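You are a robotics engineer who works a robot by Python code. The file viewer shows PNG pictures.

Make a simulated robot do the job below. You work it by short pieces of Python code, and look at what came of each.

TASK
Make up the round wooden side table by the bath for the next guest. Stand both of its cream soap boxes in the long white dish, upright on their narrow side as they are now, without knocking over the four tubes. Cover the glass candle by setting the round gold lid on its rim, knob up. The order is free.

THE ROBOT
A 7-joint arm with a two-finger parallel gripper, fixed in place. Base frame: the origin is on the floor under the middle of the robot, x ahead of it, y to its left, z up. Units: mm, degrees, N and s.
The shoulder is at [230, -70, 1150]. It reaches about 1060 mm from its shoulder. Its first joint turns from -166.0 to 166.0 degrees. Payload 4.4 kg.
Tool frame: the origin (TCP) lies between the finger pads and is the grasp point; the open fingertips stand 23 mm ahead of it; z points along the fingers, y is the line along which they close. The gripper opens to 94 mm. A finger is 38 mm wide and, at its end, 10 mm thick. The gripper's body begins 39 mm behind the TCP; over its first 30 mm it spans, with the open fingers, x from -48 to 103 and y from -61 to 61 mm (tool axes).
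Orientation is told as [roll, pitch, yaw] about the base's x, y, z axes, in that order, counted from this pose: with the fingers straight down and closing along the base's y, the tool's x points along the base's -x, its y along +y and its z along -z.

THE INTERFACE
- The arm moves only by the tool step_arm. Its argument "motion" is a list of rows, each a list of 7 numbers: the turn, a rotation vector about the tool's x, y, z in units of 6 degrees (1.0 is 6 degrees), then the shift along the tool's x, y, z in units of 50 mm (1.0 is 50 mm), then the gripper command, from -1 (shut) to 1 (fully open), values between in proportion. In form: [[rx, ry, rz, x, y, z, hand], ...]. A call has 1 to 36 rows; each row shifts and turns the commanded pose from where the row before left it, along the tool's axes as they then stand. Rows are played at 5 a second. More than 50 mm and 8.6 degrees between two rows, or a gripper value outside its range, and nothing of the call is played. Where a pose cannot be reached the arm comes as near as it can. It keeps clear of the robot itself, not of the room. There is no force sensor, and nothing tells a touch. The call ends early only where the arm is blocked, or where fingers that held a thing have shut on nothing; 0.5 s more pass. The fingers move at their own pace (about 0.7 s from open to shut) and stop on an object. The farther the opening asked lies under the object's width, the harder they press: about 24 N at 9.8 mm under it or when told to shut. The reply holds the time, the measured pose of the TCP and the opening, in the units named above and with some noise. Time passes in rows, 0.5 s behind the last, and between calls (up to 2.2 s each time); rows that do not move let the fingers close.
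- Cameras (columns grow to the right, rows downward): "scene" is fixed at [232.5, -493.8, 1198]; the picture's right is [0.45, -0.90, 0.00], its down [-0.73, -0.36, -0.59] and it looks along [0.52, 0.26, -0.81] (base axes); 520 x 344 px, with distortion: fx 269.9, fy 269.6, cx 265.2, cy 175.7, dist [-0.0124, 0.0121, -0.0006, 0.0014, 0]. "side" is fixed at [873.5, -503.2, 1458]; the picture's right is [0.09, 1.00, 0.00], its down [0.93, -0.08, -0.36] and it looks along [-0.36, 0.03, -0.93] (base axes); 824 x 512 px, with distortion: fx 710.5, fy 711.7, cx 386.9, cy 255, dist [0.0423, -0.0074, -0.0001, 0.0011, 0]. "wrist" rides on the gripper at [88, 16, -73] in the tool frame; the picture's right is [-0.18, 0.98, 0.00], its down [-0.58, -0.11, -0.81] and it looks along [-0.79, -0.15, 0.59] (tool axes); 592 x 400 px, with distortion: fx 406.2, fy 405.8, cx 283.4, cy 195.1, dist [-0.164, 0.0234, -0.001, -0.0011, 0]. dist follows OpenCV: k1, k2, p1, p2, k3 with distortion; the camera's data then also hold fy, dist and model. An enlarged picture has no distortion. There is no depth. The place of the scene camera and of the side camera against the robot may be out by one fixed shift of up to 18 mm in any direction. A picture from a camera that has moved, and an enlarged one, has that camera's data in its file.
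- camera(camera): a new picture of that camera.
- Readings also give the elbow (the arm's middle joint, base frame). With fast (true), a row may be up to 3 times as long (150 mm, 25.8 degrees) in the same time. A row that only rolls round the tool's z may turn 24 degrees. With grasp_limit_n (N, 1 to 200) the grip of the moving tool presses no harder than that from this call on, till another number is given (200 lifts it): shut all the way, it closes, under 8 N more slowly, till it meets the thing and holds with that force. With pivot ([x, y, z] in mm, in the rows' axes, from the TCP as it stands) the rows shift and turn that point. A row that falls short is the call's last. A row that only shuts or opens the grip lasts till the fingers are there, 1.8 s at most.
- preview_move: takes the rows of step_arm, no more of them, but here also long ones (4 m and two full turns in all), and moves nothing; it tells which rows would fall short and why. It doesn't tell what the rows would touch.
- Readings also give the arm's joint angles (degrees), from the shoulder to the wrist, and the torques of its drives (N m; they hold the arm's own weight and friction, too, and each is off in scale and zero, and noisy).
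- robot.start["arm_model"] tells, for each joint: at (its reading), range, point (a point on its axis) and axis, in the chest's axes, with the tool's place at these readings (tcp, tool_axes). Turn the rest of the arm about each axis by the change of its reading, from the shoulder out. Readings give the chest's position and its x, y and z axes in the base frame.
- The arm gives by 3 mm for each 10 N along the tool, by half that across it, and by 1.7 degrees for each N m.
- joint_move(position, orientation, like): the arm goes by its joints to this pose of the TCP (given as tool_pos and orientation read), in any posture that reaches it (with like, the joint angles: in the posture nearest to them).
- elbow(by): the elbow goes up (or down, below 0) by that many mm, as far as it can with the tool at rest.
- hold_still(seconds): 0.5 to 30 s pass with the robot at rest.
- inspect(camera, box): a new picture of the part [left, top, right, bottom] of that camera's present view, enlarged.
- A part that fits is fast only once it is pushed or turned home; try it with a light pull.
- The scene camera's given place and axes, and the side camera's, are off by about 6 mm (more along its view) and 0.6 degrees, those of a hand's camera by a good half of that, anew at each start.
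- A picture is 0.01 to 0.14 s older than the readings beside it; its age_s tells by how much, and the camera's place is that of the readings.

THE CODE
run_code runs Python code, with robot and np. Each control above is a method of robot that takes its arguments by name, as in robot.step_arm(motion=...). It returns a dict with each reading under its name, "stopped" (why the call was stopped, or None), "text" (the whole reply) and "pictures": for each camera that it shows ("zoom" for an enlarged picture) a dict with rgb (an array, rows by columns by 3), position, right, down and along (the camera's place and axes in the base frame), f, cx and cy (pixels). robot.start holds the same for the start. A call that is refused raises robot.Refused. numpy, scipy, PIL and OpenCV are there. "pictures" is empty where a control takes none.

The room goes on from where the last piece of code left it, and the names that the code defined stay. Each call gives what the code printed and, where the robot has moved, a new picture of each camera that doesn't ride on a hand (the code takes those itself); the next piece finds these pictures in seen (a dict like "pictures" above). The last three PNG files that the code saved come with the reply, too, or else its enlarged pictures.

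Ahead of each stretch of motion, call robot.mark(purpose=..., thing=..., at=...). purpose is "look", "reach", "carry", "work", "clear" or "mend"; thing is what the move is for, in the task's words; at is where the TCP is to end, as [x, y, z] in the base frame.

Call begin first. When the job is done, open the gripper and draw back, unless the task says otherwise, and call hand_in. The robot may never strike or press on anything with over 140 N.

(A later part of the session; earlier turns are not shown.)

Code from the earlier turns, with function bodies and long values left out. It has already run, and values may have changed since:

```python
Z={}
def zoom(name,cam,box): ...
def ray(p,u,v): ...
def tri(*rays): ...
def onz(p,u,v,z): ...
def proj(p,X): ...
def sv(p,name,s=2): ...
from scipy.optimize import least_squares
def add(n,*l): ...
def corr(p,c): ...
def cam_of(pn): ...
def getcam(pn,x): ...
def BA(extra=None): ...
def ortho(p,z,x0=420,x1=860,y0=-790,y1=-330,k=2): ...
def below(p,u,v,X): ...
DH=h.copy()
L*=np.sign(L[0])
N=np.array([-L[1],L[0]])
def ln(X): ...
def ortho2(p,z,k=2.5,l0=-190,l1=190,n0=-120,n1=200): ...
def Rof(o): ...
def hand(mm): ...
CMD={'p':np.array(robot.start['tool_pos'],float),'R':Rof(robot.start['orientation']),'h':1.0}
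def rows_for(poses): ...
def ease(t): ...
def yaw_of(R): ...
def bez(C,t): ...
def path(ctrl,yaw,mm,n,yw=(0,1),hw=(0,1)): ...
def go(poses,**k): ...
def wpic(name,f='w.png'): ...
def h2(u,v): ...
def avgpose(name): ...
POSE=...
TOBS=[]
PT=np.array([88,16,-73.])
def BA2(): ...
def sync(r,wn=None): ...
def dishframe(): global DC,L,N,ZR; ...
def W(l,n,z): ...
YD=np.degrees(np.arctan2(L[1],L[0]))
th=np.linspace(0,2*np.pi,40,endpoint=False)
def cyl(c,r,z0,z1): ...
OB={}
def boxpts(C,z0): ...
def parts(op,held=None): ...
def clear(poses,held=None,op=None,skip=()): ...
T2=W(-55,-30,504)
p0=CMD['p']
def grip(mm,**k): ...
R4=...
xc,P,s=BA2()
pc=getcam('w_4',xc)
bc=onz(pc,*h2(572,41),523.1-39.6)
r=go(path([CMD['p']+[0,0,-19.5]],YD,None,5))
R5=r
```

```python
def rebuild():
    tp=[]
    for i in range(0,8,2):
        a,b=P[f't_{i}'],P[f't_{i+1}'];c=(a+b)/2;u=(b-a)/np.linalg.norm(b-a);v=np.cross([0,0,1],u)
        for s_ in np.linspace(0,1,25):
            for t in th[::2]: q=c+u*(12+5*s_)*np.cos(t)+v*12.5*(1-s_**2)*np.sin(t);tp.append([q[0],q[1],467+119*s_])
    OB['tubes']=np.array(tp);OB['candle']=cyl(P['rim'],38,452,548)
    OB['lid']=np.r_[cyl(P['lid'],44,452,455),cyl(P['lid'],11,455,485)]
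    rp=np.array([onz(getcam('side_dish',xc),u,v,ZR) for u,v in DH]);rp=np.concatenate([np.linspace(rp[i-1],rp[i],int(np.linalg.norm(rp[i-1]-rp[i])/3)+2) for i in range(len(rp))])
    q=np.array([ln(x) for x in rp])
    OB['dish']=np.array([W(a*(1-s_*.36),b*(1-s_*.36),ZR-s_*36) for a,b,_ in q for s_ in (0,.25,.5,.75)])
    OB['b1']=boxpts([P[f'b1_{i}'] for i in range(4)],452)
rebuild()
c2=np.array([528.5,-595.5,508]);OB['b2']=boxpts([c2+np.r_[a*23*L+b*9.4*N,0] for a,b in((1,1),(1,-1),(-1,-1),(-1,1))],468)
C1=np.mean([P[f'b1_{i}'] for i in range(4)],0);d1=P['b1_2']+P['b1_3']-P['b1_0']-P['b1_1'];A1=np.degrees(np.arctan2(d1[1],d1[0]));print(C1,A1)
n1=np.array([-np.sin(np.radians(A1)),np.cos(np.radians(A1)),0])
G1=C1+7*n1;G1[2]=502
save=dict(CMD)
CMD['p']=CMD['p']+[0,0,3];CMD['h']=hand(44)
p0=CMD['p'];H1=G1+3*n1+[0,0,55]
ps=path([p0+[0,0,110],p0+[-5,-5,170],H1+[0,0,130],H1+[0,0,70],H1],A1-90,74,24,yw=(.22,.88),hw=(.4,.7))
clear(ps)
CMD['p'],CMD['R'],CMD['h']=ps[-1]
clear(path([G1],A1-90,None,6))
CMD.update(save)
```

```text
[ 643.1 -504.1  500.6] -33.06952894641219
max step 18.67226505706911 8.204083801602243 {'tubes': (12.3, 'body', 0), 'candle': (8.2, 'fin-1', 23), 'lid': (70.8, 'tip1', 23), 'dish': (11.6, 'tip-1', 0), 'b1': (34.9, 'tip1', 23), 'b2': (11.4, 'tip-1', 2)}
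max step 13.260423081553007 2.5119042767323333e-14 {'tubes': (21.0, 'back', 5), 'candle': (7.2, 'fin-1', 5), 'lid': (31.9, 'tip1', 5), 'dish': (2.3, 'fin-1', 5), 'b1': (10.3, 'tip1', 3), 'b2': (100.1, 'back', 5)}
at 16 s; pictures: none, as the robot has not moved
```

```python
robot.mark(purpose='clear',thing='cream soap box (the smaller one), standing in the dish',at=[528,-595,508])
r=go([(CMD['p']+[0,0,3],CMD['R'].copy(),hand(20)),(CMD['p']+[0,0,3],CMD['R'].copy(),hand(42))])
wpic('w_6','w6.png')
if r['opening']>36:
    G1=C1+9.5*n1;G1[2]=502
    robot.mark(purpose='reach',thing='cream soap box (the larger one, beside the dish)',at=[round(float(v)) for v in G1])
    p0=CMD['p'];H1=G1+3*n1+np.r_[3*L,68]
    ps=path([p0+[0,0,120],p0+[-8,-10,180],H1+[0,0,120],H1+[0,0,60],H1],A1-90,70,25,yw=(.22,.9),hw=(.4,.7))
    clear(ps)
    r=go(ps);R7=r
    wpic('w_7')
    sv(zoom('scene_h7','scene',[280,150,390,240]),'a.png')
    sv(zoom('side_h7','side',[250,250,470,410]),'b.png',1)
    print(proj(getcam('w_7',xc),np.array([P[f'b1_{i}'] for i in range(4)]))*2)
```

```text
time_s: 16.1
tool_pos: [528.2, -594.6, 506.7]
orientation: [0.0, 0.3, -36.0]
opening: 41.6
joint angles: [64.9, 94.1, 6.4, 72.2, -25.5, 15.2, -4.7]
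joint torques: [0.41, -48.64, 4.17, -0.86, 0.14, -0.09, 0.0]
elbow: [430.9, -487.5, 1076.8]
joints allow a turn about the tool's z of: [240.0, -200.0]
chest position: [231.5, -1.8, 1149.1]
chest axes: [[1.0, 0.0, -0.0012], [0.0, 1.0, 0.0014], [0.0012, -0.0014, 1.0]]
stopped None cmd [ 529.  -594.4  507.5] [  0.    0.  -36.2]
[ 467.8 -529.8  578.9]
max step 18.784167987549257 7.630092435844441 {'tubes': (12.3, 'body', 0), 'candle': (18.2, 'tip-1', 24), 'lid': (79.4, 'tip1', 24), 'dish': (12.4, 'tip-1', 0), 'b1': (46.7, 'tip-1', 24), 'b2': (10.4, 'fin-1', 0)}
time_s: 21.4
tool_pos: [650.2, -494.4, 570.5]
orientation: [-0.3, 0.1, -122.9]
opening: 68.6
joint angles: [42.0, 85.8, -4.6, 81.9, 20.5, 13.3, 60.4]
joint torques: [0.02, -49.4, 1.13, -1.57, 0.09, -0.09, -0.05]
elbow: [574.5, -384.8, 1144.2]
joints allow a turn about the tool's z of: [150.0, -300.0]
chest position: [231.8, -1.5, 1149.1]
chest axes: [[1.0, 0.0, -0.0014], [0.0, 1.0, 0.0011], [0.0014, -0.0011, 1.0]]
stopped None cmd [ 652.3 -495.4  570. ] [   0.     0.  -123.1]
[ 711.8 -431.6  641.4]
scene_h7 3.84 times; it has an f, cx and cy of its own (347, 520, 3) 1036.7 -8.4 98.8
side_h7 3.21 times; it has an f, cx and cy of its own (511, 824, 3) 2277.3 498.0 15.8
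[[455.6 103.3]
 [480.8 178.5]
 [721.  145.7]
 [716.4  62.9]]
at 21 s; pictures: scene, side, w.png, a.png, b.png
```

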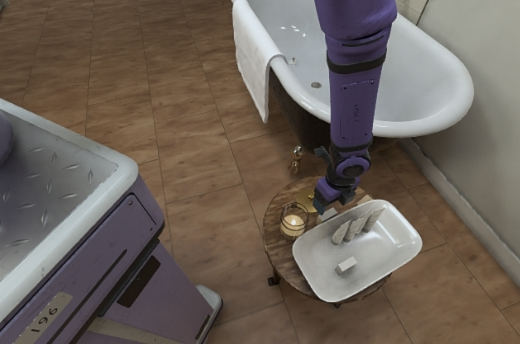

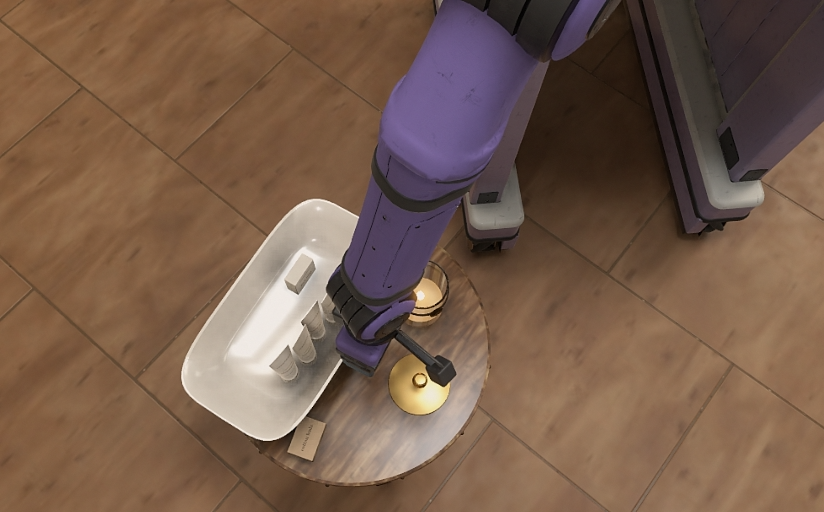

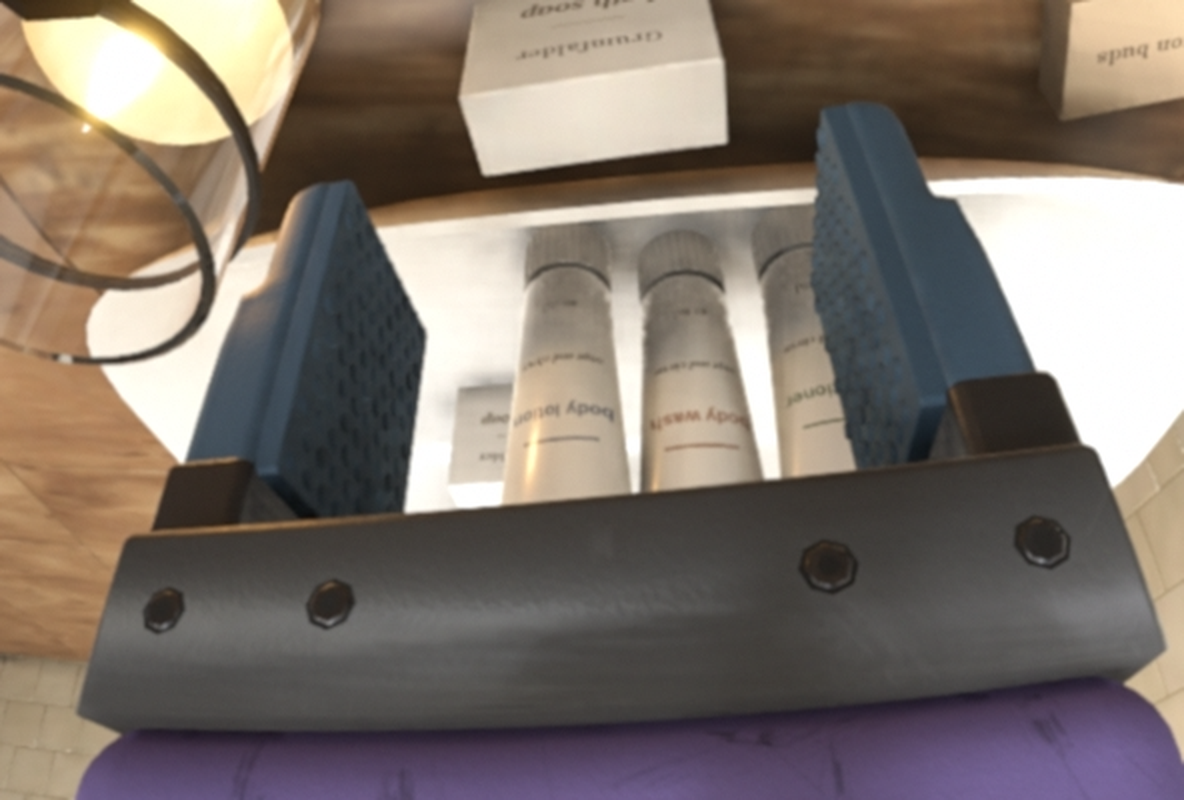

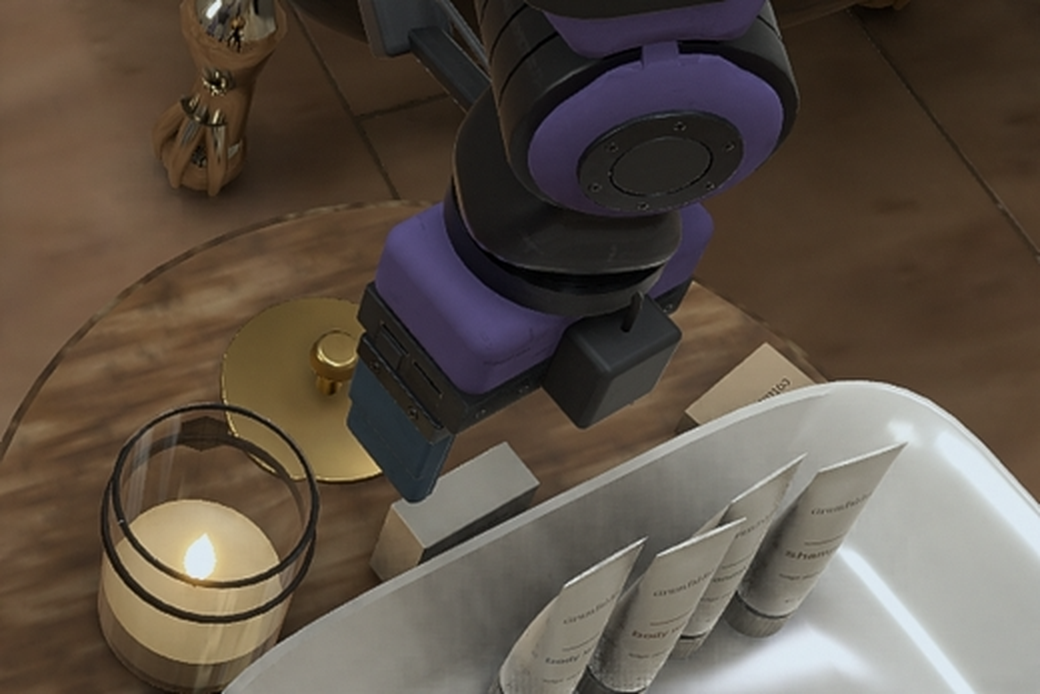

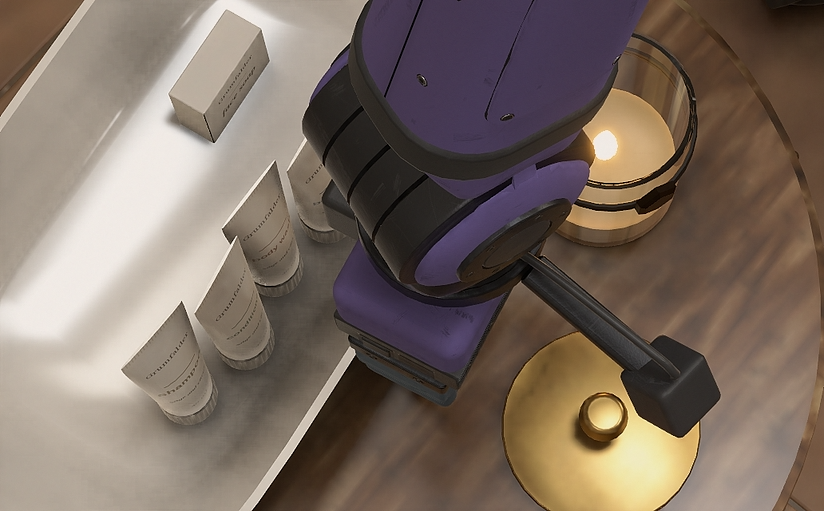

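```python
for n,uv in dict(b1_0=(459,98),b1_1=(483,176),b1_2=(728,142),b1_3=(724,57)).items(): add(n,('w_7',*h2(*uv)))
xc,P,s=BA2();print(xc);dishframe();rebuild()
C1=np.mean([P[f'b1_{i}'] for i in range(4)],0);print(C1,P['rim'],P['knob'],P['bb2_0'])
def tray(pn,r,u,v):
    o,d=ray(getcam(pn,xc),u,v);R=Rof(r['orientation']);return R.T@(o-r['tool_pos']),R.T@d
for a,b in [((615,375),(133,163)),((682,333),(272,250)),((583,428),(160,228)),((652,385),(297,305))]:
    print(tri(tray('scene_h7',R7,*h2(*a)),tray('side_h5',R5,*b)))
sync(R7,'w_7')
G1=C1+9.5*n1;G1[2]=502;print(G1,CMD['p'])
ps=path([G1+[0,0,40],G1+[0,0,25],G1],A1-90,None,8);clear(ps)
```

```text
cost 24.02322452188973 tool [ 27.2 -49.4  21.5  39.1  17.8   1.   22.9] sd [[0.4 0.3 1.4]
 [0.4 0.3 1.4]]
[ 2.1  0.3 -3.9 -0.1  0.3  0.   2.2  2.8  4.1  0.2  0.5 -0.4 -4.4  1.7
 -2.5  0.1 -0.1  0.   1.2 -3.2 -8.7]
((588.811279296875, -604.5221557617188), (189.69729614257812, 337.4199523925781), 53.807552337646484) 505.09019732679377
[ 643.9 -504.1  500. ] [ 577.6 -425.8  546.7] [ 693.4 -438.   476.9] [ 754.6 -486.   453.4]
(array([-48.6, -12.7, -80.7]), array([1.6, 1.6]))
(array([-47.9,  16.4, -78.7]), array([0.5, 0.5]))
(array([-48.3, -13. , -46.8]), array([0.5, 0.5]))
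(array([-47.4,  16.5, -46.8]), array([0.3, 0.3]))
sync [-2.1 -0.1 -0.5]
[ 649.1 -496.2  502. ] [ 650.3 -495.5  569.5]
max step 11.618811465150296 2.5119042767323333e-14 {'tubes': (23.5, 'back', 7), 'candle': (8.3, 'body', 6), 'lid': (30.0, 'tip1', 7), 'dish': (4.8, 'fin-1', 6), 'b1': (8.2, 'tip-1', 4), 'b2': (102.8, 'back', 7)}
at 21 s; pictures: none, as the robot has not moved
```

```python
robot.mark(purpose='reach',thing='cream soap box (the larger one, beside the dish)',at=[round(float(v)) for v in G1])
r=go(ps);R8=r
wpic('w_8')
sv(zoom('scene_h8','scene',[280,170,380,245]),'a.png')
print(proj(getcam('w_8',xc),np.array([P[f'b1_{i}'] for i in range(4)]))*2)
```

```text
time_s: 23.3
tool_pos: [649.3, -497.3, 502.5]
orientation: [-0.3, 0.1, -122.8]
opening: 68.6
joint angles: [41.9, 94.5, -5.1, 72.1, 21.1, 14.5, 60.7]
joint torques: [1.21, -49.83, 0.03, -1.58, 0.07, -0.17, -0.01]
elbow: [570.7, -379.9, 1071.6]
joints allow a turn about the tool's z of: [140.0, -300.0]
chest position: [231.8, -1.5, 1149.1]
chest axes: [[1.0, 0.0, -0.0014], [0.0, 1.0, 0.0011], [0.0014, -0.0011, 1.0]]
stopped None cmd [ 649.1 -496.2  502. ] [   0.     0.  -123.1]
[ 712.5 -433.3  572.8]
scene_h8 4.61 times; it has an f, cx and cy of its own (347, 520, 3) 1243.1 -38.7 26.2
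[[404.7 357.6]
 [444.5 431.1]
 [765.2 399.4]
 [767.4 315.3]]
at 23 s; pictures: scene, side, w.png, a.png
```

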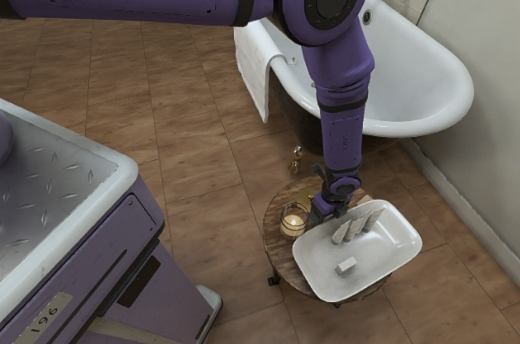

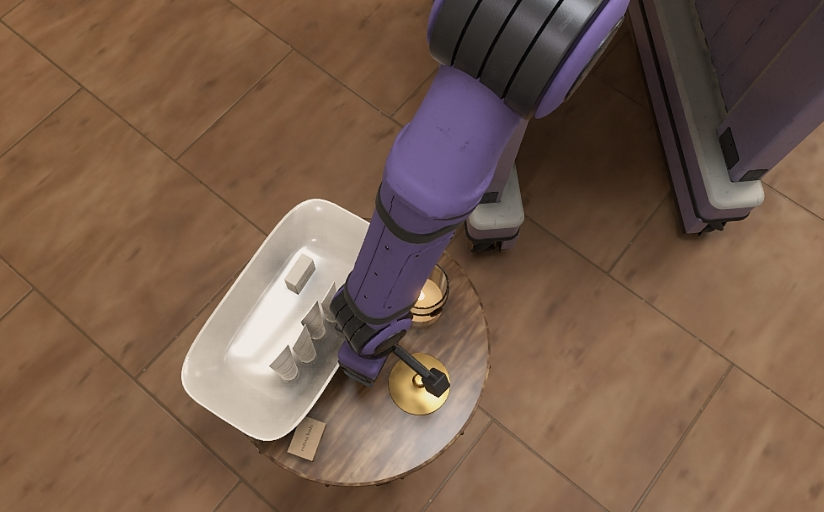

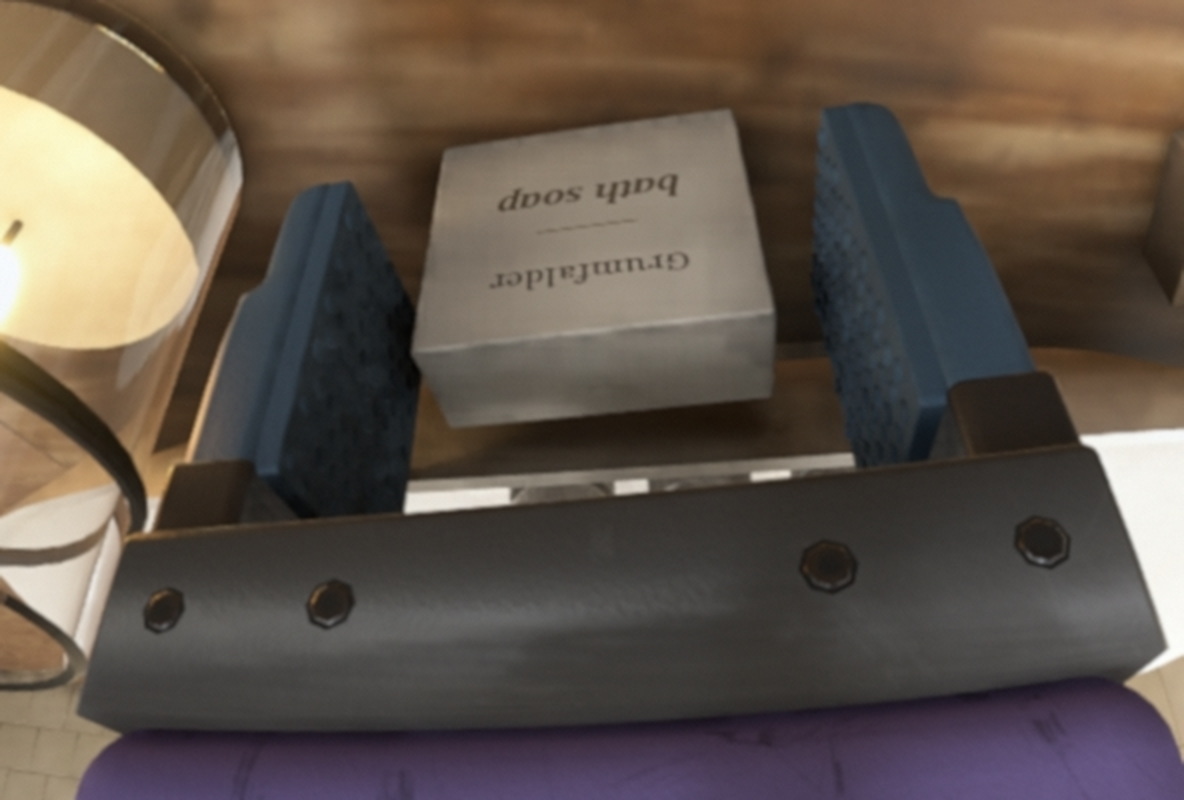

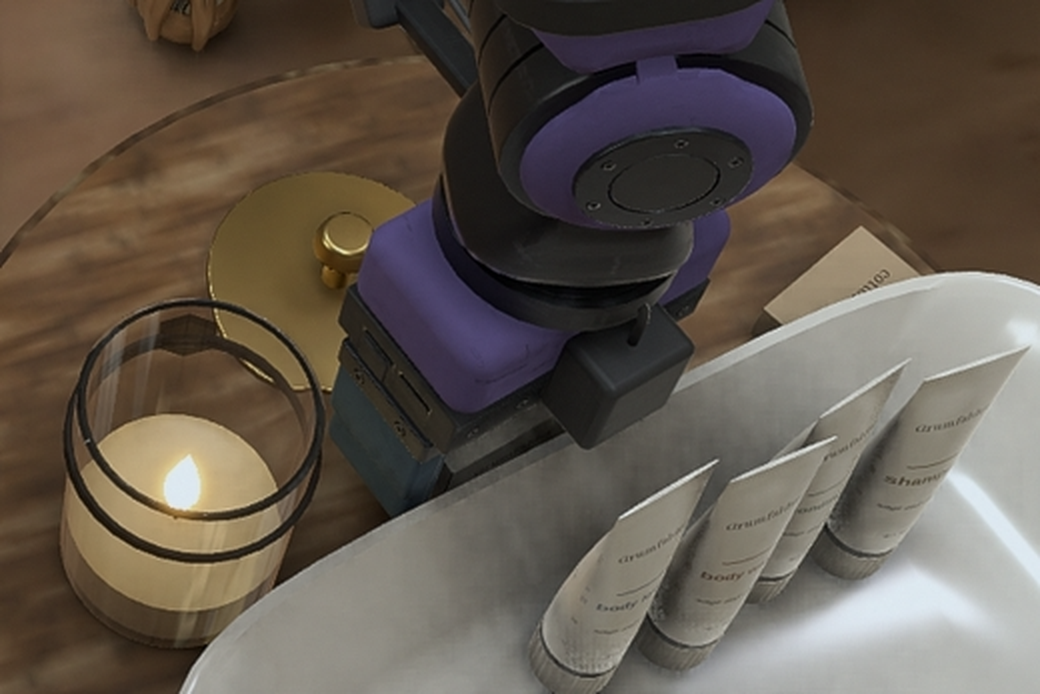

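```python
for n,uv in dict(b1_0=(412,353),b1_1=(450,428),b1_2=(771,396),b1_3=(774,310)).items(): add(n,('w_8',*h2(*uv)))
xc,P,s=BA2();dishframe();rebuild();print(P['rim'],P['knob'],P['bb2_0'])
print(ln(np.r_[528.2,-595,0]))
def trap(t,a=.15):
    t=np.clip(t,0,1);v=1/(1-a)
    return v*t*t/(2*a) if t<a else (1-v*(1-t)**2/(2*a) if t>1-a else v*(t-a/2))
def path2(ctrl,yaw,mm,n,yw,hw=(0,1)):
    ps=path(ctrl,yaw,mm,n,yw,hw);y0=yaw_of(CMD['R'])[2]
    return [(p,Rof([0,0,y0+(yaw-y0)*trap(((i+1)/n-yw[0])/(yw[1]-yw[0]))]),h) for i,(p,R,h) in enumerate(ps)]
T1=W(36,-37,517.5);p0=CMD['p'];print(T1)
def carry1(): return path2([p0+[0,0,90],p0+np.r_[10*N+6*L,170],p0+[0,0,210],T1+[0,0,210],T1+np.r_[-6*N,160],T1+[0,0,80],T1+[0,0,12]],YD+90,None,36,yw=(.17,.87))
ps=carry1()
clear(ps,held=([-20,-27,2],[1,27,50]),op=54,skip=('b1',))
clear(ps[:26],held=([-20,-27,2],[1,27,50]),op=54,skip=('b1',))
print(robot.preview_move(motion=rows_for(ps))['text'])
for p,R,h in ps[::3]: print(ln(p),yaw_of(R)[2].round())
```

```text
cost 30.68218996876834 tool [ 27.4 -49.6  21.4  39.1  17.8   1.   23. ] sd [[0.3 0.3 1.3]
 [0.3 0.3 1.4]]
((589.3300170898438, -604.80126953125), (189.62342834472656, 337.28411865234375), 53.88662338256836) 504.4180700337485
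[ 577.9 -426.1  546.2] [ 693.7 -438.1  476.5] [ 754.4 -486.1  453.4]
[-55.2 -28.1   0. ]
[ 596.6 -655.9  517.5]
max step 15.925732276881725 8.25747848712491 {'tubes': (23.6, 'back', 0), 'candle': (7.9, 'body', 0), 'lid': (28.2, 'held', 1), 'dish': (5.3, 'fin-1', 1), 'b2': (29.6, 'fin1', 35)}
max step 15.925732276881725 8.25747848712491 {'tubes': (23.6, 'back', 0), 'candle': (7.9, 'body', 0), 'lid': (28.2, 'held', 1), 'dish': (5.3, 'fin-1', 1), 'b2': (74.0, 'held', 25)}
every row is in reach
[-15.8 123.  503.4] -123.0
[-15.6 123.2 523.3] -123.0
[-14.9 123.8 561.3] -122.0
[-12.8 121.2 607.9] -107.0
[ -7.5 106.5 651.6] -82.0
[  2.5  73.2 680.9] -57.0
[ 15.5  28.5 687.5] -32.0
[ 27.  -10.  669.5] -8.0
[ 33.5 -31.  633.1] 17.0
[ 35.7 -37.  590.7] 42.0
[ 36.  -37.2 555. ] 54.0
[ 36.  -37.  533.8] 54.0
at 23 s; pictures: scene, side
```

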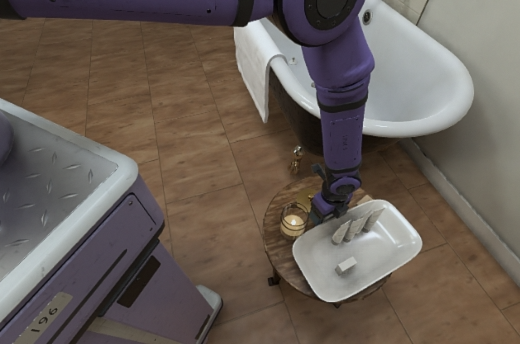

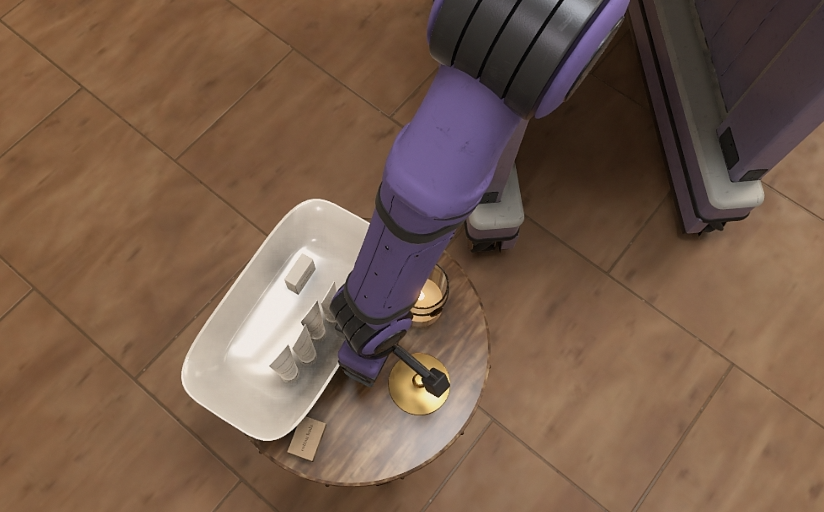

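```python
r=grip(0,grasp_limit_n=16);G1r=r
wpic('w_9','w9.png')
if 49<r['opening']<58:
    robot.mark(purpose='carry',thing='cream soap box (the larger one), into the long white dish',at=[round(float(v)) for v in T1])
    r=go(carry1());R10=r
    wpic('w_10')
    sv(zoom('side_h10','side',[170,240,390,400]),'b.png',1)
```

```text
time_s: 24.5
tool_pos: [651.0, -497.3, 501.5]
orientation: [-0.1, -0.2, -122.8]
opening: 53.7
joint angles: [41.7, 94.4, -5.3, 72.3, 21.2, 14.2, 60.9]
joint torques: [-0.25, -47.6, 0.48, -1.2, -0.05, 0.24, 0.0]
elbow: [572.0, -381.7, 1075.3]
joints allow a turn about the tool's z of: [140.0, -300.0]
chest position: [231.8, -1.5, 1149.1]
chest axes: [[1.0, 0.0, -0.0014], [0.0, 1.0, 0.0011], [0.0014, -0.0011, 1.0]]
stopped None cmd [ 649.1 -496.2  502. ] [   0.     0.  -123.1]
[ 712.1 -432.4  573.2]
time_s: 26.7
tool_pos: [652.0, -497.0, 590.6]
orientation: [-0.2, 0.0, -114.7]
opening: 36.9
joint angles: [42.3, 83.3, -4.1, 84.0, 17.7, 13.3, 54.6]
joint torques: [-0.16, -48.17, -0.01, -1.47, 0.12, 0.04, -0.06]
elbow: [571.4, -384.5, 1164.6]
joints allow a turn about the tool's z of: [150.0, -290.0]
chest position: [231.8, -1.4, 1149.1]
chest axes: [[1.0, 0.0001, -0.0014], [-0.0001, 1.0, 0.0011], [0.0014, -0.0011, 1.0]]
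stopped in row 9: the held thing left the tool; the commanded pose is now the measured one
stopped stopped in row 9: the held thing left the tool; the commanded pose is now the measured one cmd [ 596.6 -655.9  529.5] [ 0.   0.  53.8]
[ 703.7 -425.   660.8]
side_h10 3.21 times; it has an f, cx and cy of its own (511, 824, 3) 2277.3 753.5 47.9
at 28 s; pictures: scene, side, w9.png, w.png, b.png
```

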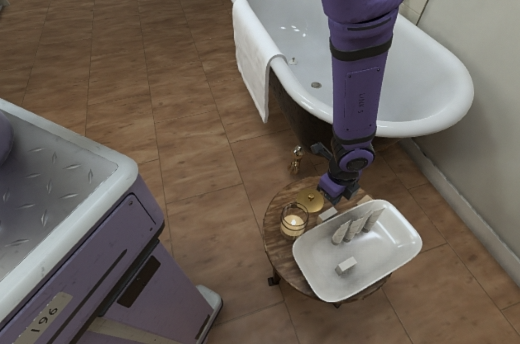

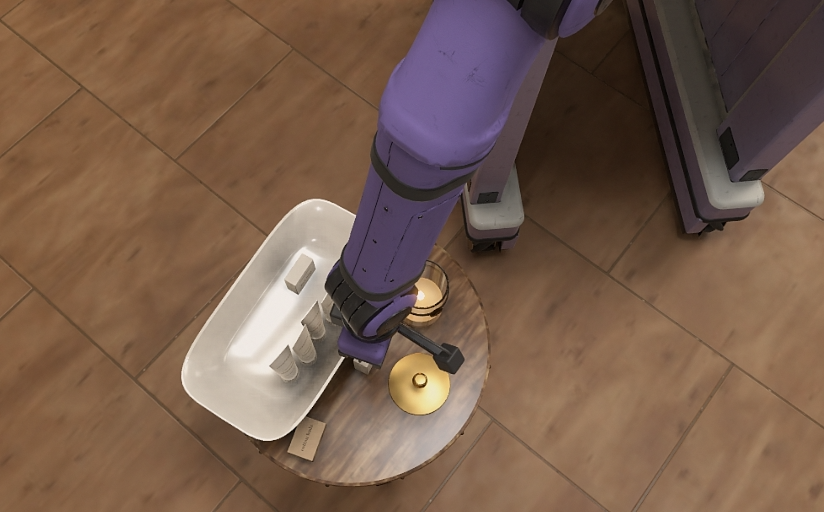

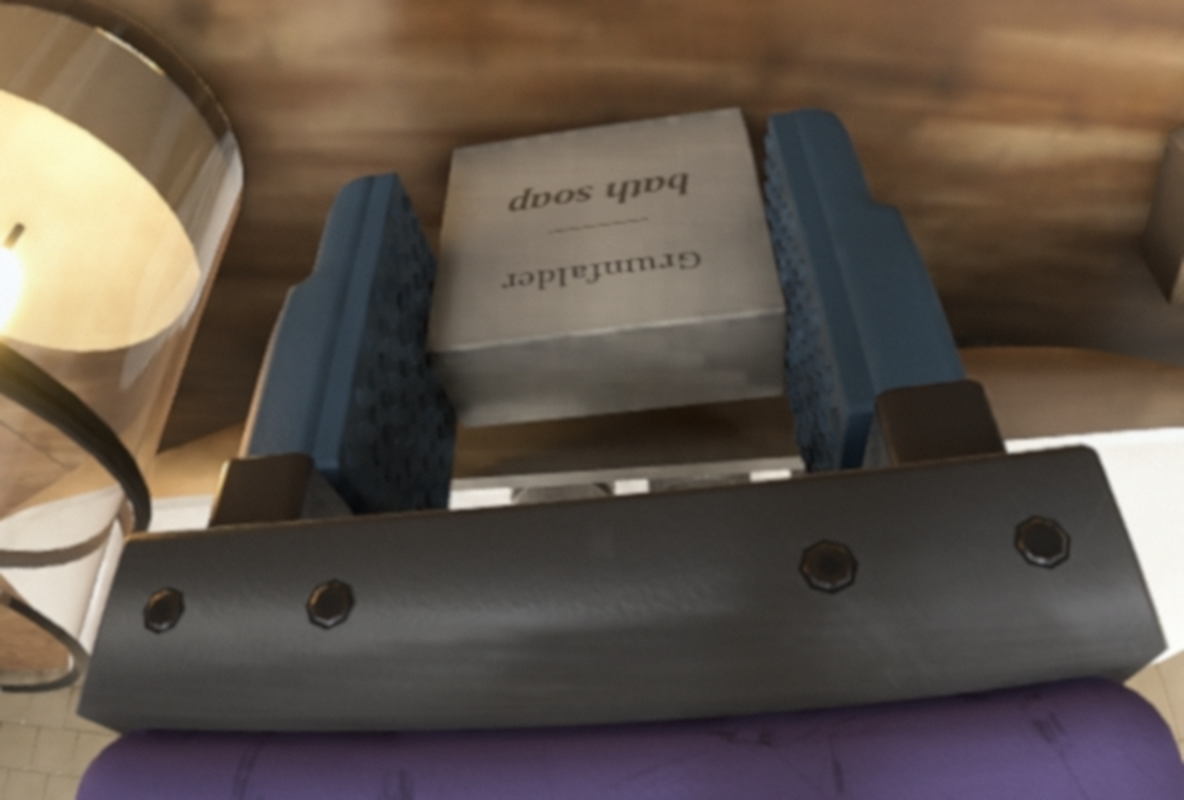

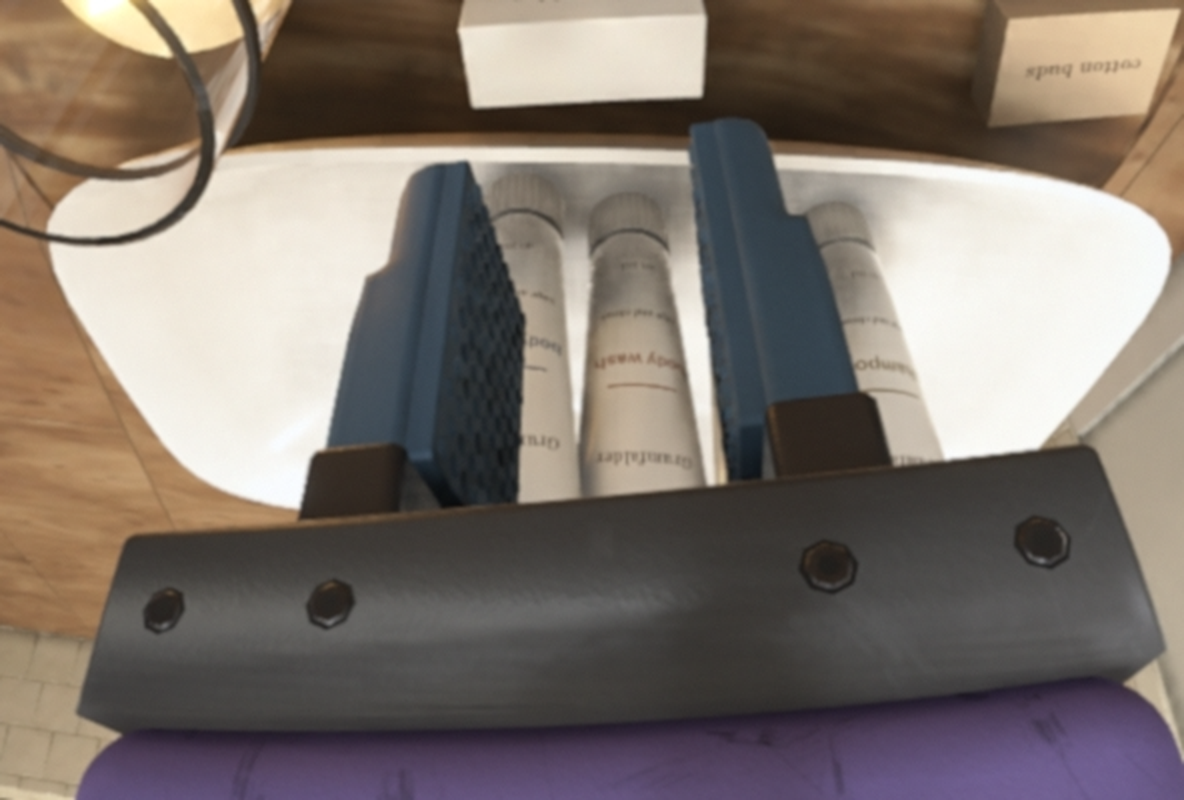

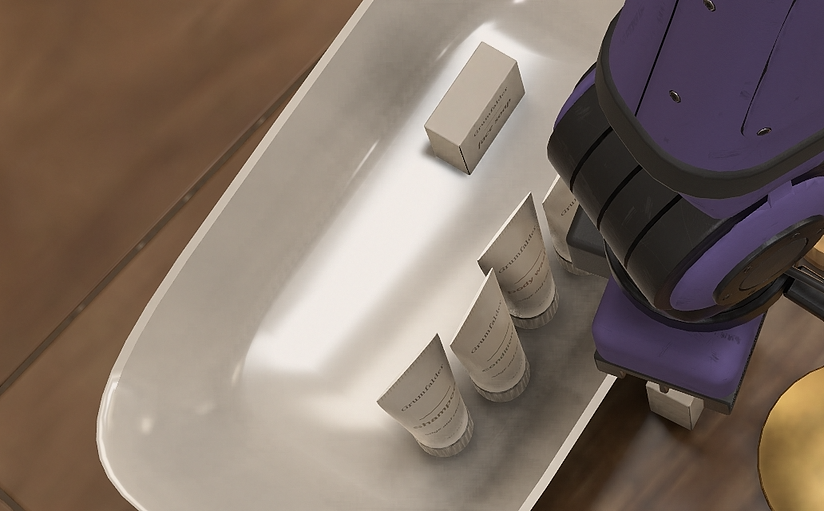

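```python
CMD['p']=np.array(R10['tool_pos'],float);CMD['R']=Rof(R10['orientation']);CMD['h']=-1.
wpic('w_11')
pc=getcam('w_11',xc)
print(proj(pc,np.array([P[f'b1_{i}'] for i in range(4)]))*2)
Q=np.array([onz(pc,*h2(*q),P['b1_0'][2]) for q in [(458,27),(473,108),(703,96),(706,13)]]);print(Q-np.array([P[f'b1_{i}'] for i in range(4)]))
sv(zoom('scene_h11','scene',[295,180,385,245]),'a.png')
sv(zoom('side_h11','side',[310,330,420,400]),'b.png',1)
print(proj(getcam('scene_h11',xc),np.array([P[f'b1_{i}'] for i in range(4)]+[P[f't_{i}'] for i in range(8)]))*2)
pc=getcam('w_9',xc);R=Rof(G1r['orientation']);tp=Z['w_9']['position']-R@PT
for q in [(430,352),(457,427),(781,394),(785,307)]: print(R.T@(onz(pc,*h2(*q),P['b1_0'][2])-tp))
```

```text
[ 703.5 -424.   660.9]
[[455.6  31.9]
 [466.7 109.2]
 [694.1 102.8]
 [701.1  23. ]]
[[ 1.2  0.7  0. ]
 [ 1.4 -0.5 -0. ]
 [ 2.6  0.6 -0.1]
 [ 2.   1.6 -0.1]]
scene_h11 5.31 times; it has an f, cx and cy of its own (347, 520, 3) 1434.0 -137.8 -23.0
side_h11 7.33 times; it has an f, cx and cy of its own (511, 824, 3) 5204.8 572.6 -548.1
[[ 289.6  380.3]
 [ 335.7  439.9]
 [ 494.3  349.4]
 [ 446.1  291.2]
 [ 527.4  490.6]
 [ 641.7  424. ]
 [ 654.7  449. ]
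 [ 779.3  397. ]
 [ 758.9  374.1]
 [ 863.9  306.5]
 [ 879.1  331.7]
 [1002.8  291.2]]
[  0.7 -26.1   1.3]
[-19.6 -28.1   1.4]
[-20.   26.5   1.3]
[ 1.3 26.5  1.2]
at 28 s; pictures: w.png, a.png, b.png
```

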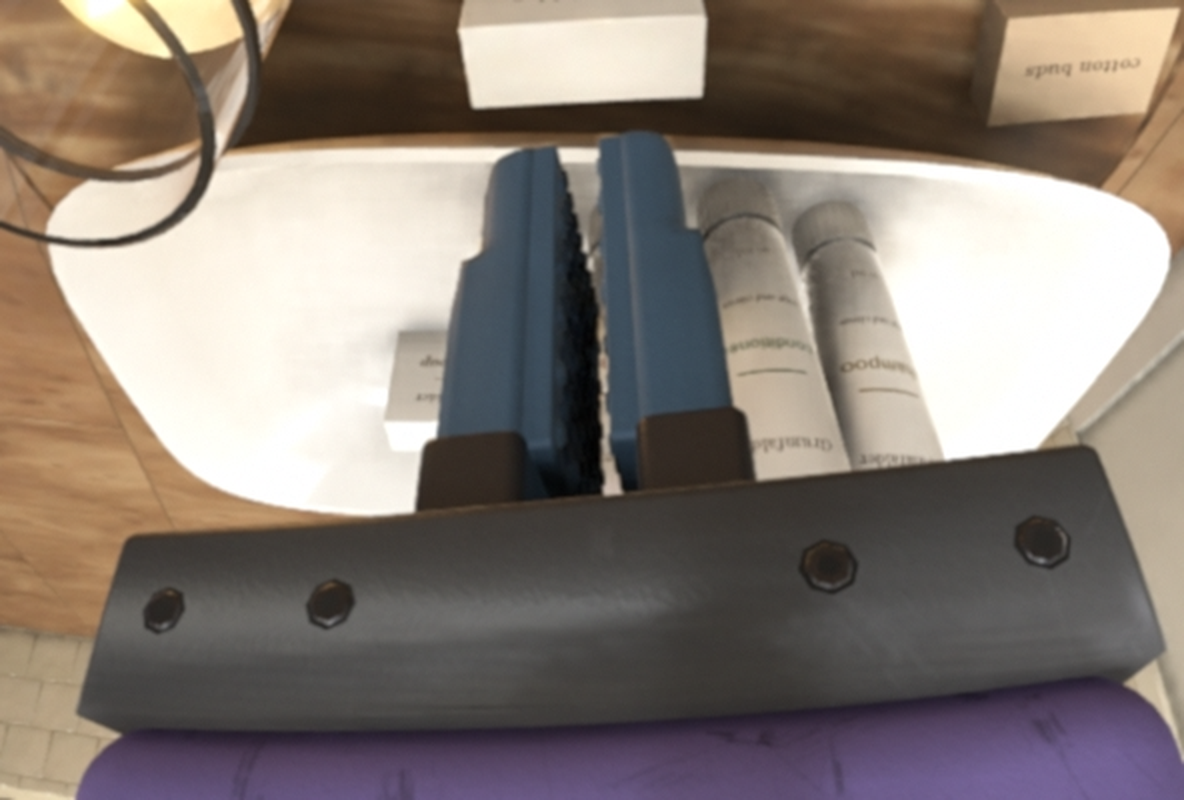

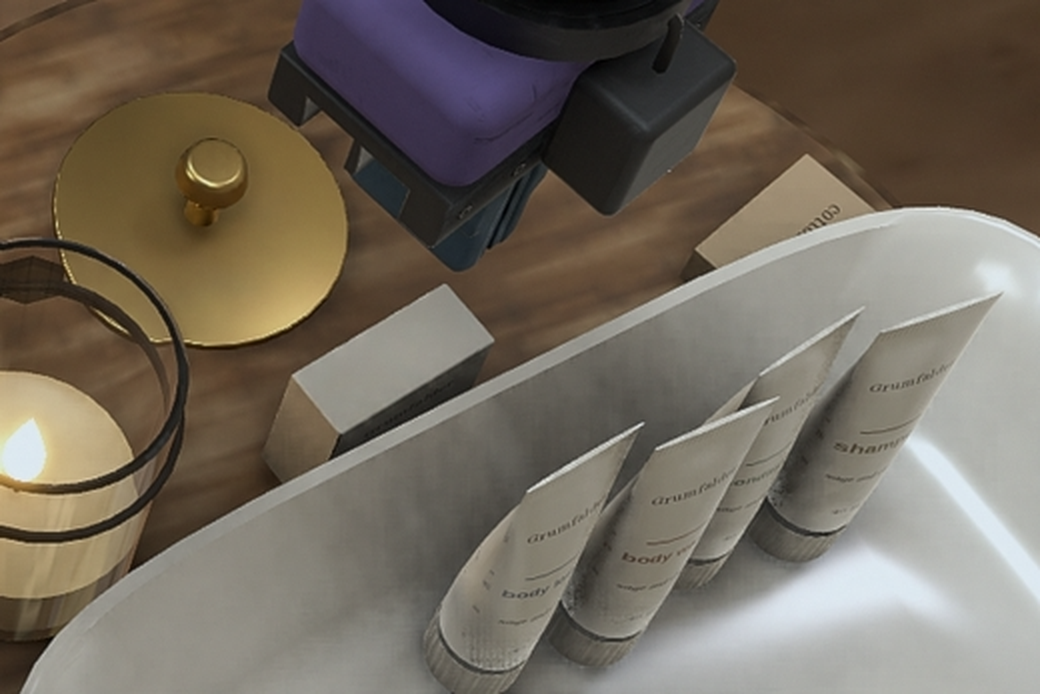

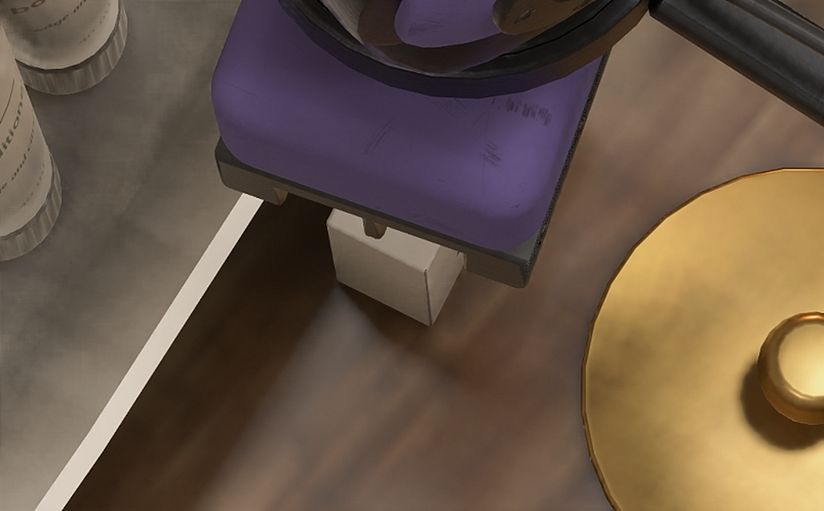

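```python
Q2=np.array([onz(getcam('scene_h11',xc),*h2(*q),P['b1_0'][2]) for q in [(293,375),(338,434),(493,341),(445,284)]])
for q in (Q,Q2):
    d=q[2]+q[3]-q[0]-q[1];print(q.mean(0),np.degrees(np.arctan2(d[1],d[0])))
Qm=(Q+Q2)/2;C1=Qm.mean(0);d=Qm[2]+Qm[3]-Qm[0]-Qm[1];A1=np.degrees(np.arctan2(d[1],d[0]));n1=np.array([-np.sin(np.radians(A1)),np.cos(np.radians(A1)),0])
OB['b1']=boxpts(list(Qm),452)
CMD['p']=(np.array(R10['tool_pos'])+Z['w_10']['position']+Z['w_11']['position']-2*CMD['R']@PT)/3;print(CMD['p'])
G1=C1+7.5*n1;G1[2]=493
def go(poses,**k):
    r=robot.step_arm(motion=rows_for(poses),**k)
    if r['stopped']: CMD['p']=np.array(r['tool_pos'],float);CMD['R']=Rof(r['orientation'])
    else: CMD['p'],CMD['R'],CMD['h']=poses[-1]
    print(r['text']);print('cmd',CMD['p'],yaw_of(CMD['R']))
    return r
ps=path([G1+[0,0,85],G1+[0,0,50],G1],A1-90,70,13,yw=(0,.35),hw=(0,.05))
clear(ps,op=70);print([p[2].round() for p,_,_ in ps])
robot.mark(purpose='mend',thing='cream soap box (the larger one), gripped anew after it slipped',at=[round(float(v)) for v in G1])
r=go(ps,grasp_limit_n=200);R12=r
wpic('w_12')
print(proj(getcam('w_12',xc),Qm)*2)
sv(zoom('scene_h12','scene',[280,170,380,245]),'a.png')
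```

```text
[ 646.1 -503.7  499.3] -31.45752422901062
[ 646.4 -503.7  499.3] -31.701690931770234
[ 652.  -497.4  588.8]
max step 12.803620051576129 2.209980611963608 {'tubes': (21.3, 'back', 12), 'candle': (9.0, 'body', 10), 'lid': (23.3, 'tip1', 12), 'dish': (3.3, 'fin-1', 10), 'b1': (8.0, 'tip-1', 9), 'b2': (98.5, 'back', 12)}
[np.float64(588.0), np.float64(586.0), np.float64(583.0), np.float64(578.0), np.float64(571.0), np.float64(561.0), np.float64(550.0), np.float64(537.0), np.float64(524.0), np.float64(512.0), np.float64(502.0), np.float64(496.0), np.float64(493.0)]
time_s: 30.8
tool_pos: [649.4, -499.8, 494.7]
orientation: [0.0, 0.1, -121.3]
opening: 70.0
joint angles: [42.0, 95.4, -5.1, 71.1, 21.6, 14.3, 58.8]
joint torques: [0.34, -49.13, 0.3, -1.96, 0.07, -0.05, 0.05]
elbow: [569.8, -381.9, 1063.3]
joints allow a turn about the tool's z of: [140.0, -300.0]
chest position: [231.8, -1.5, 1149.1]
chest axes: [[1.0, 0.0, -0.0014], [0.0, 1.0, 0.0011], [0.0014, -0.0011, 1.0]]
cmd [ 650.2 -497.3  493. ] [   0.     0.  -121.6]
[ 709.7 -433.   565.8]
[[402.2 378.1]
 [443.7 454.2]
 [781.7 419.6]
 [786.1 332.7]]
scene_h12 4.61 times; it has an f, cx and cy of its own (347, 520, 3) 1243.1 -38.7 26.2
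at 31 s; pictures: scene, side, w.png, a.png
```

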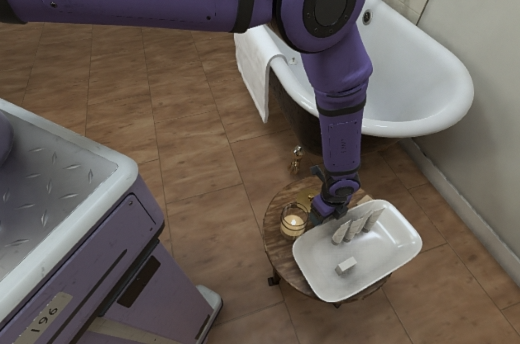

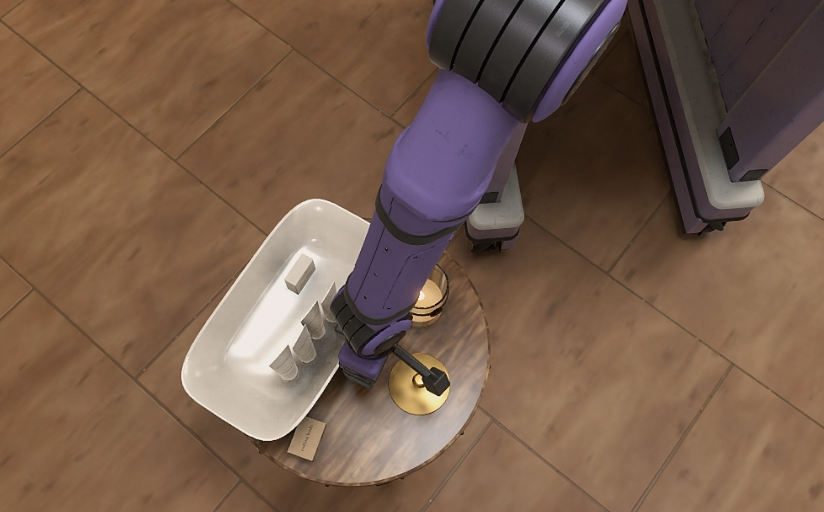

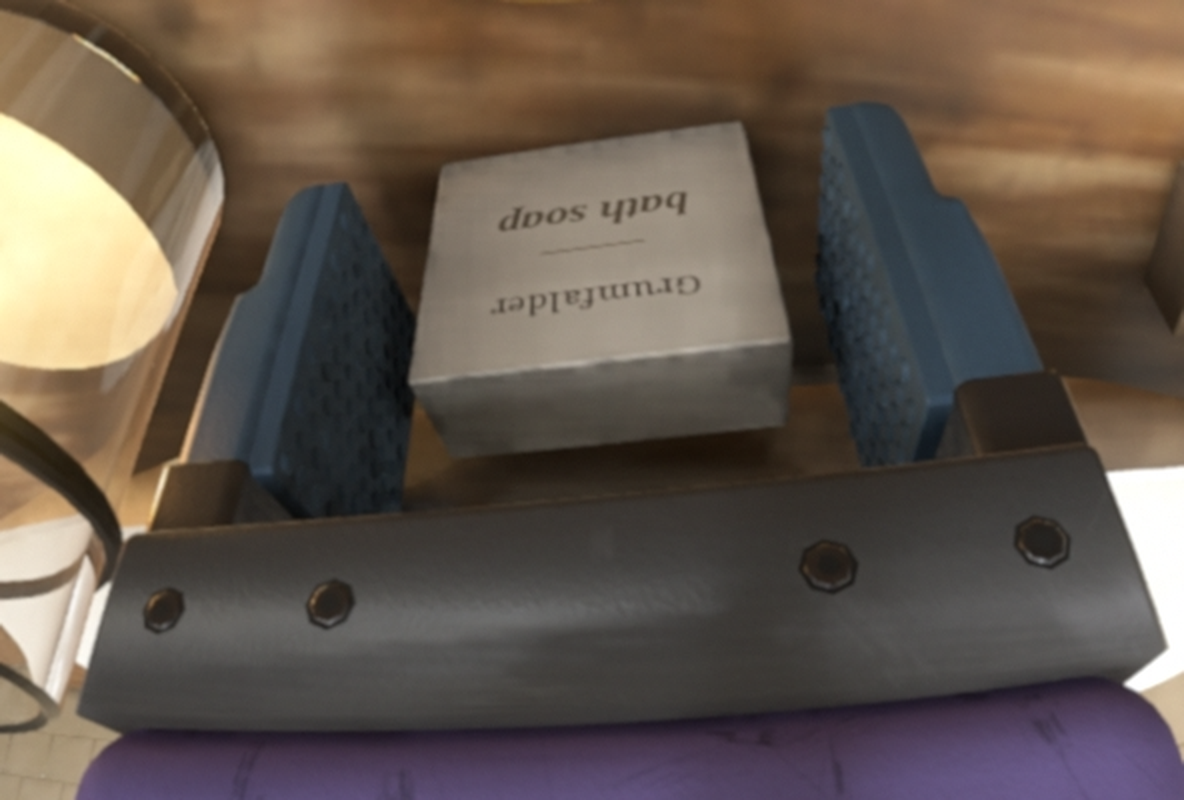

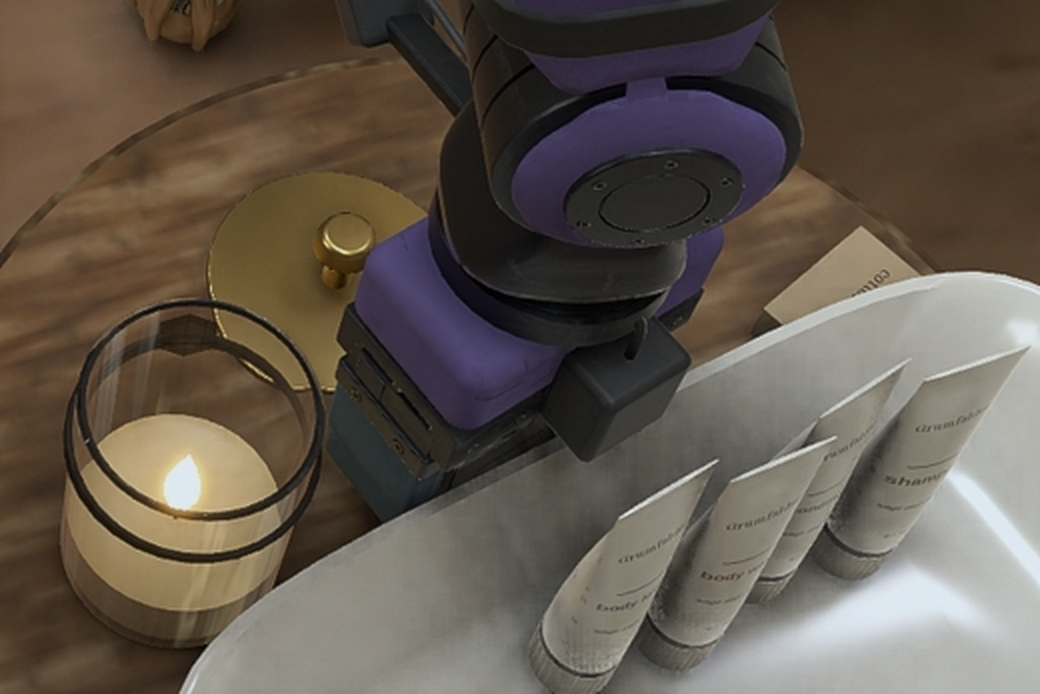

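```python
r=grip(0);G1r=r;ZG=CMD['p'][2]
wpic('w_13','w13.png')
if 48<r['opening']<58:
    r=go(path([CMD['p']+[0,0,10]+1.5*n1],A1-90,None,3));R14=r
    wpic('w_14')
```

```text
time_s: 31.9
tool_pos: [649.0, -499.6, 495.1]
orientation: [0.0, -0.1, -121.4]
opening: 53.6
joint angles: [42.0, 95.3, -5.2, 71.3, 21.7, 14.0, 58.8]
joint torques: [-0.35, -47.16, -0.03, -2.5, 0.03, -0.1, 0.04]
elbow: [569.5, -381.9, 1064.3]
joints allow a turn about the tool's z of: [140.0, -300.0]
chest position: [231.8, -1.4, 1149.1]
chest axes: [[1.0, 0.0, -0.0014], [0.0, 1.0, 0.0011], [0.0014, -0.0011, 1.0]]
cmd [ 650.2 -497.3  493. ] [   0.     0.  -121.6]
[ 708.7 -431.3  565.8]
time_s: 32.8
tool_pos: [652.1, -496.7, 503.7]
orientation: [0.1, -0.1, -121.4]
opening: 53.6
joint angles: [41.8, 94.1, -5.1, 72.9, 21.8, 13.6, 58.7]
joint torques: [-0.4, -49.71, 0.89, -1.82, -0.01, 0.11, 0.03]
elbow: [571.2, -381.2, 1075.6]
joints allow a turn about the tool's z of: [140.0, -300.0]
chest position: [231.8, -1.5, 1149.1]
chest axes: [[1.0, 0.0, -0.0014], [0.0, 1.0, 0.0011], [0.0014, -0.0011, 1.0]]
cmd [ 651.  -496.1  503. ] [   0.     0.  -121.6]
[ 711.9 -429.8  575. ]
at 33 s; pictures: scene, side, w13.png, w.png
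```

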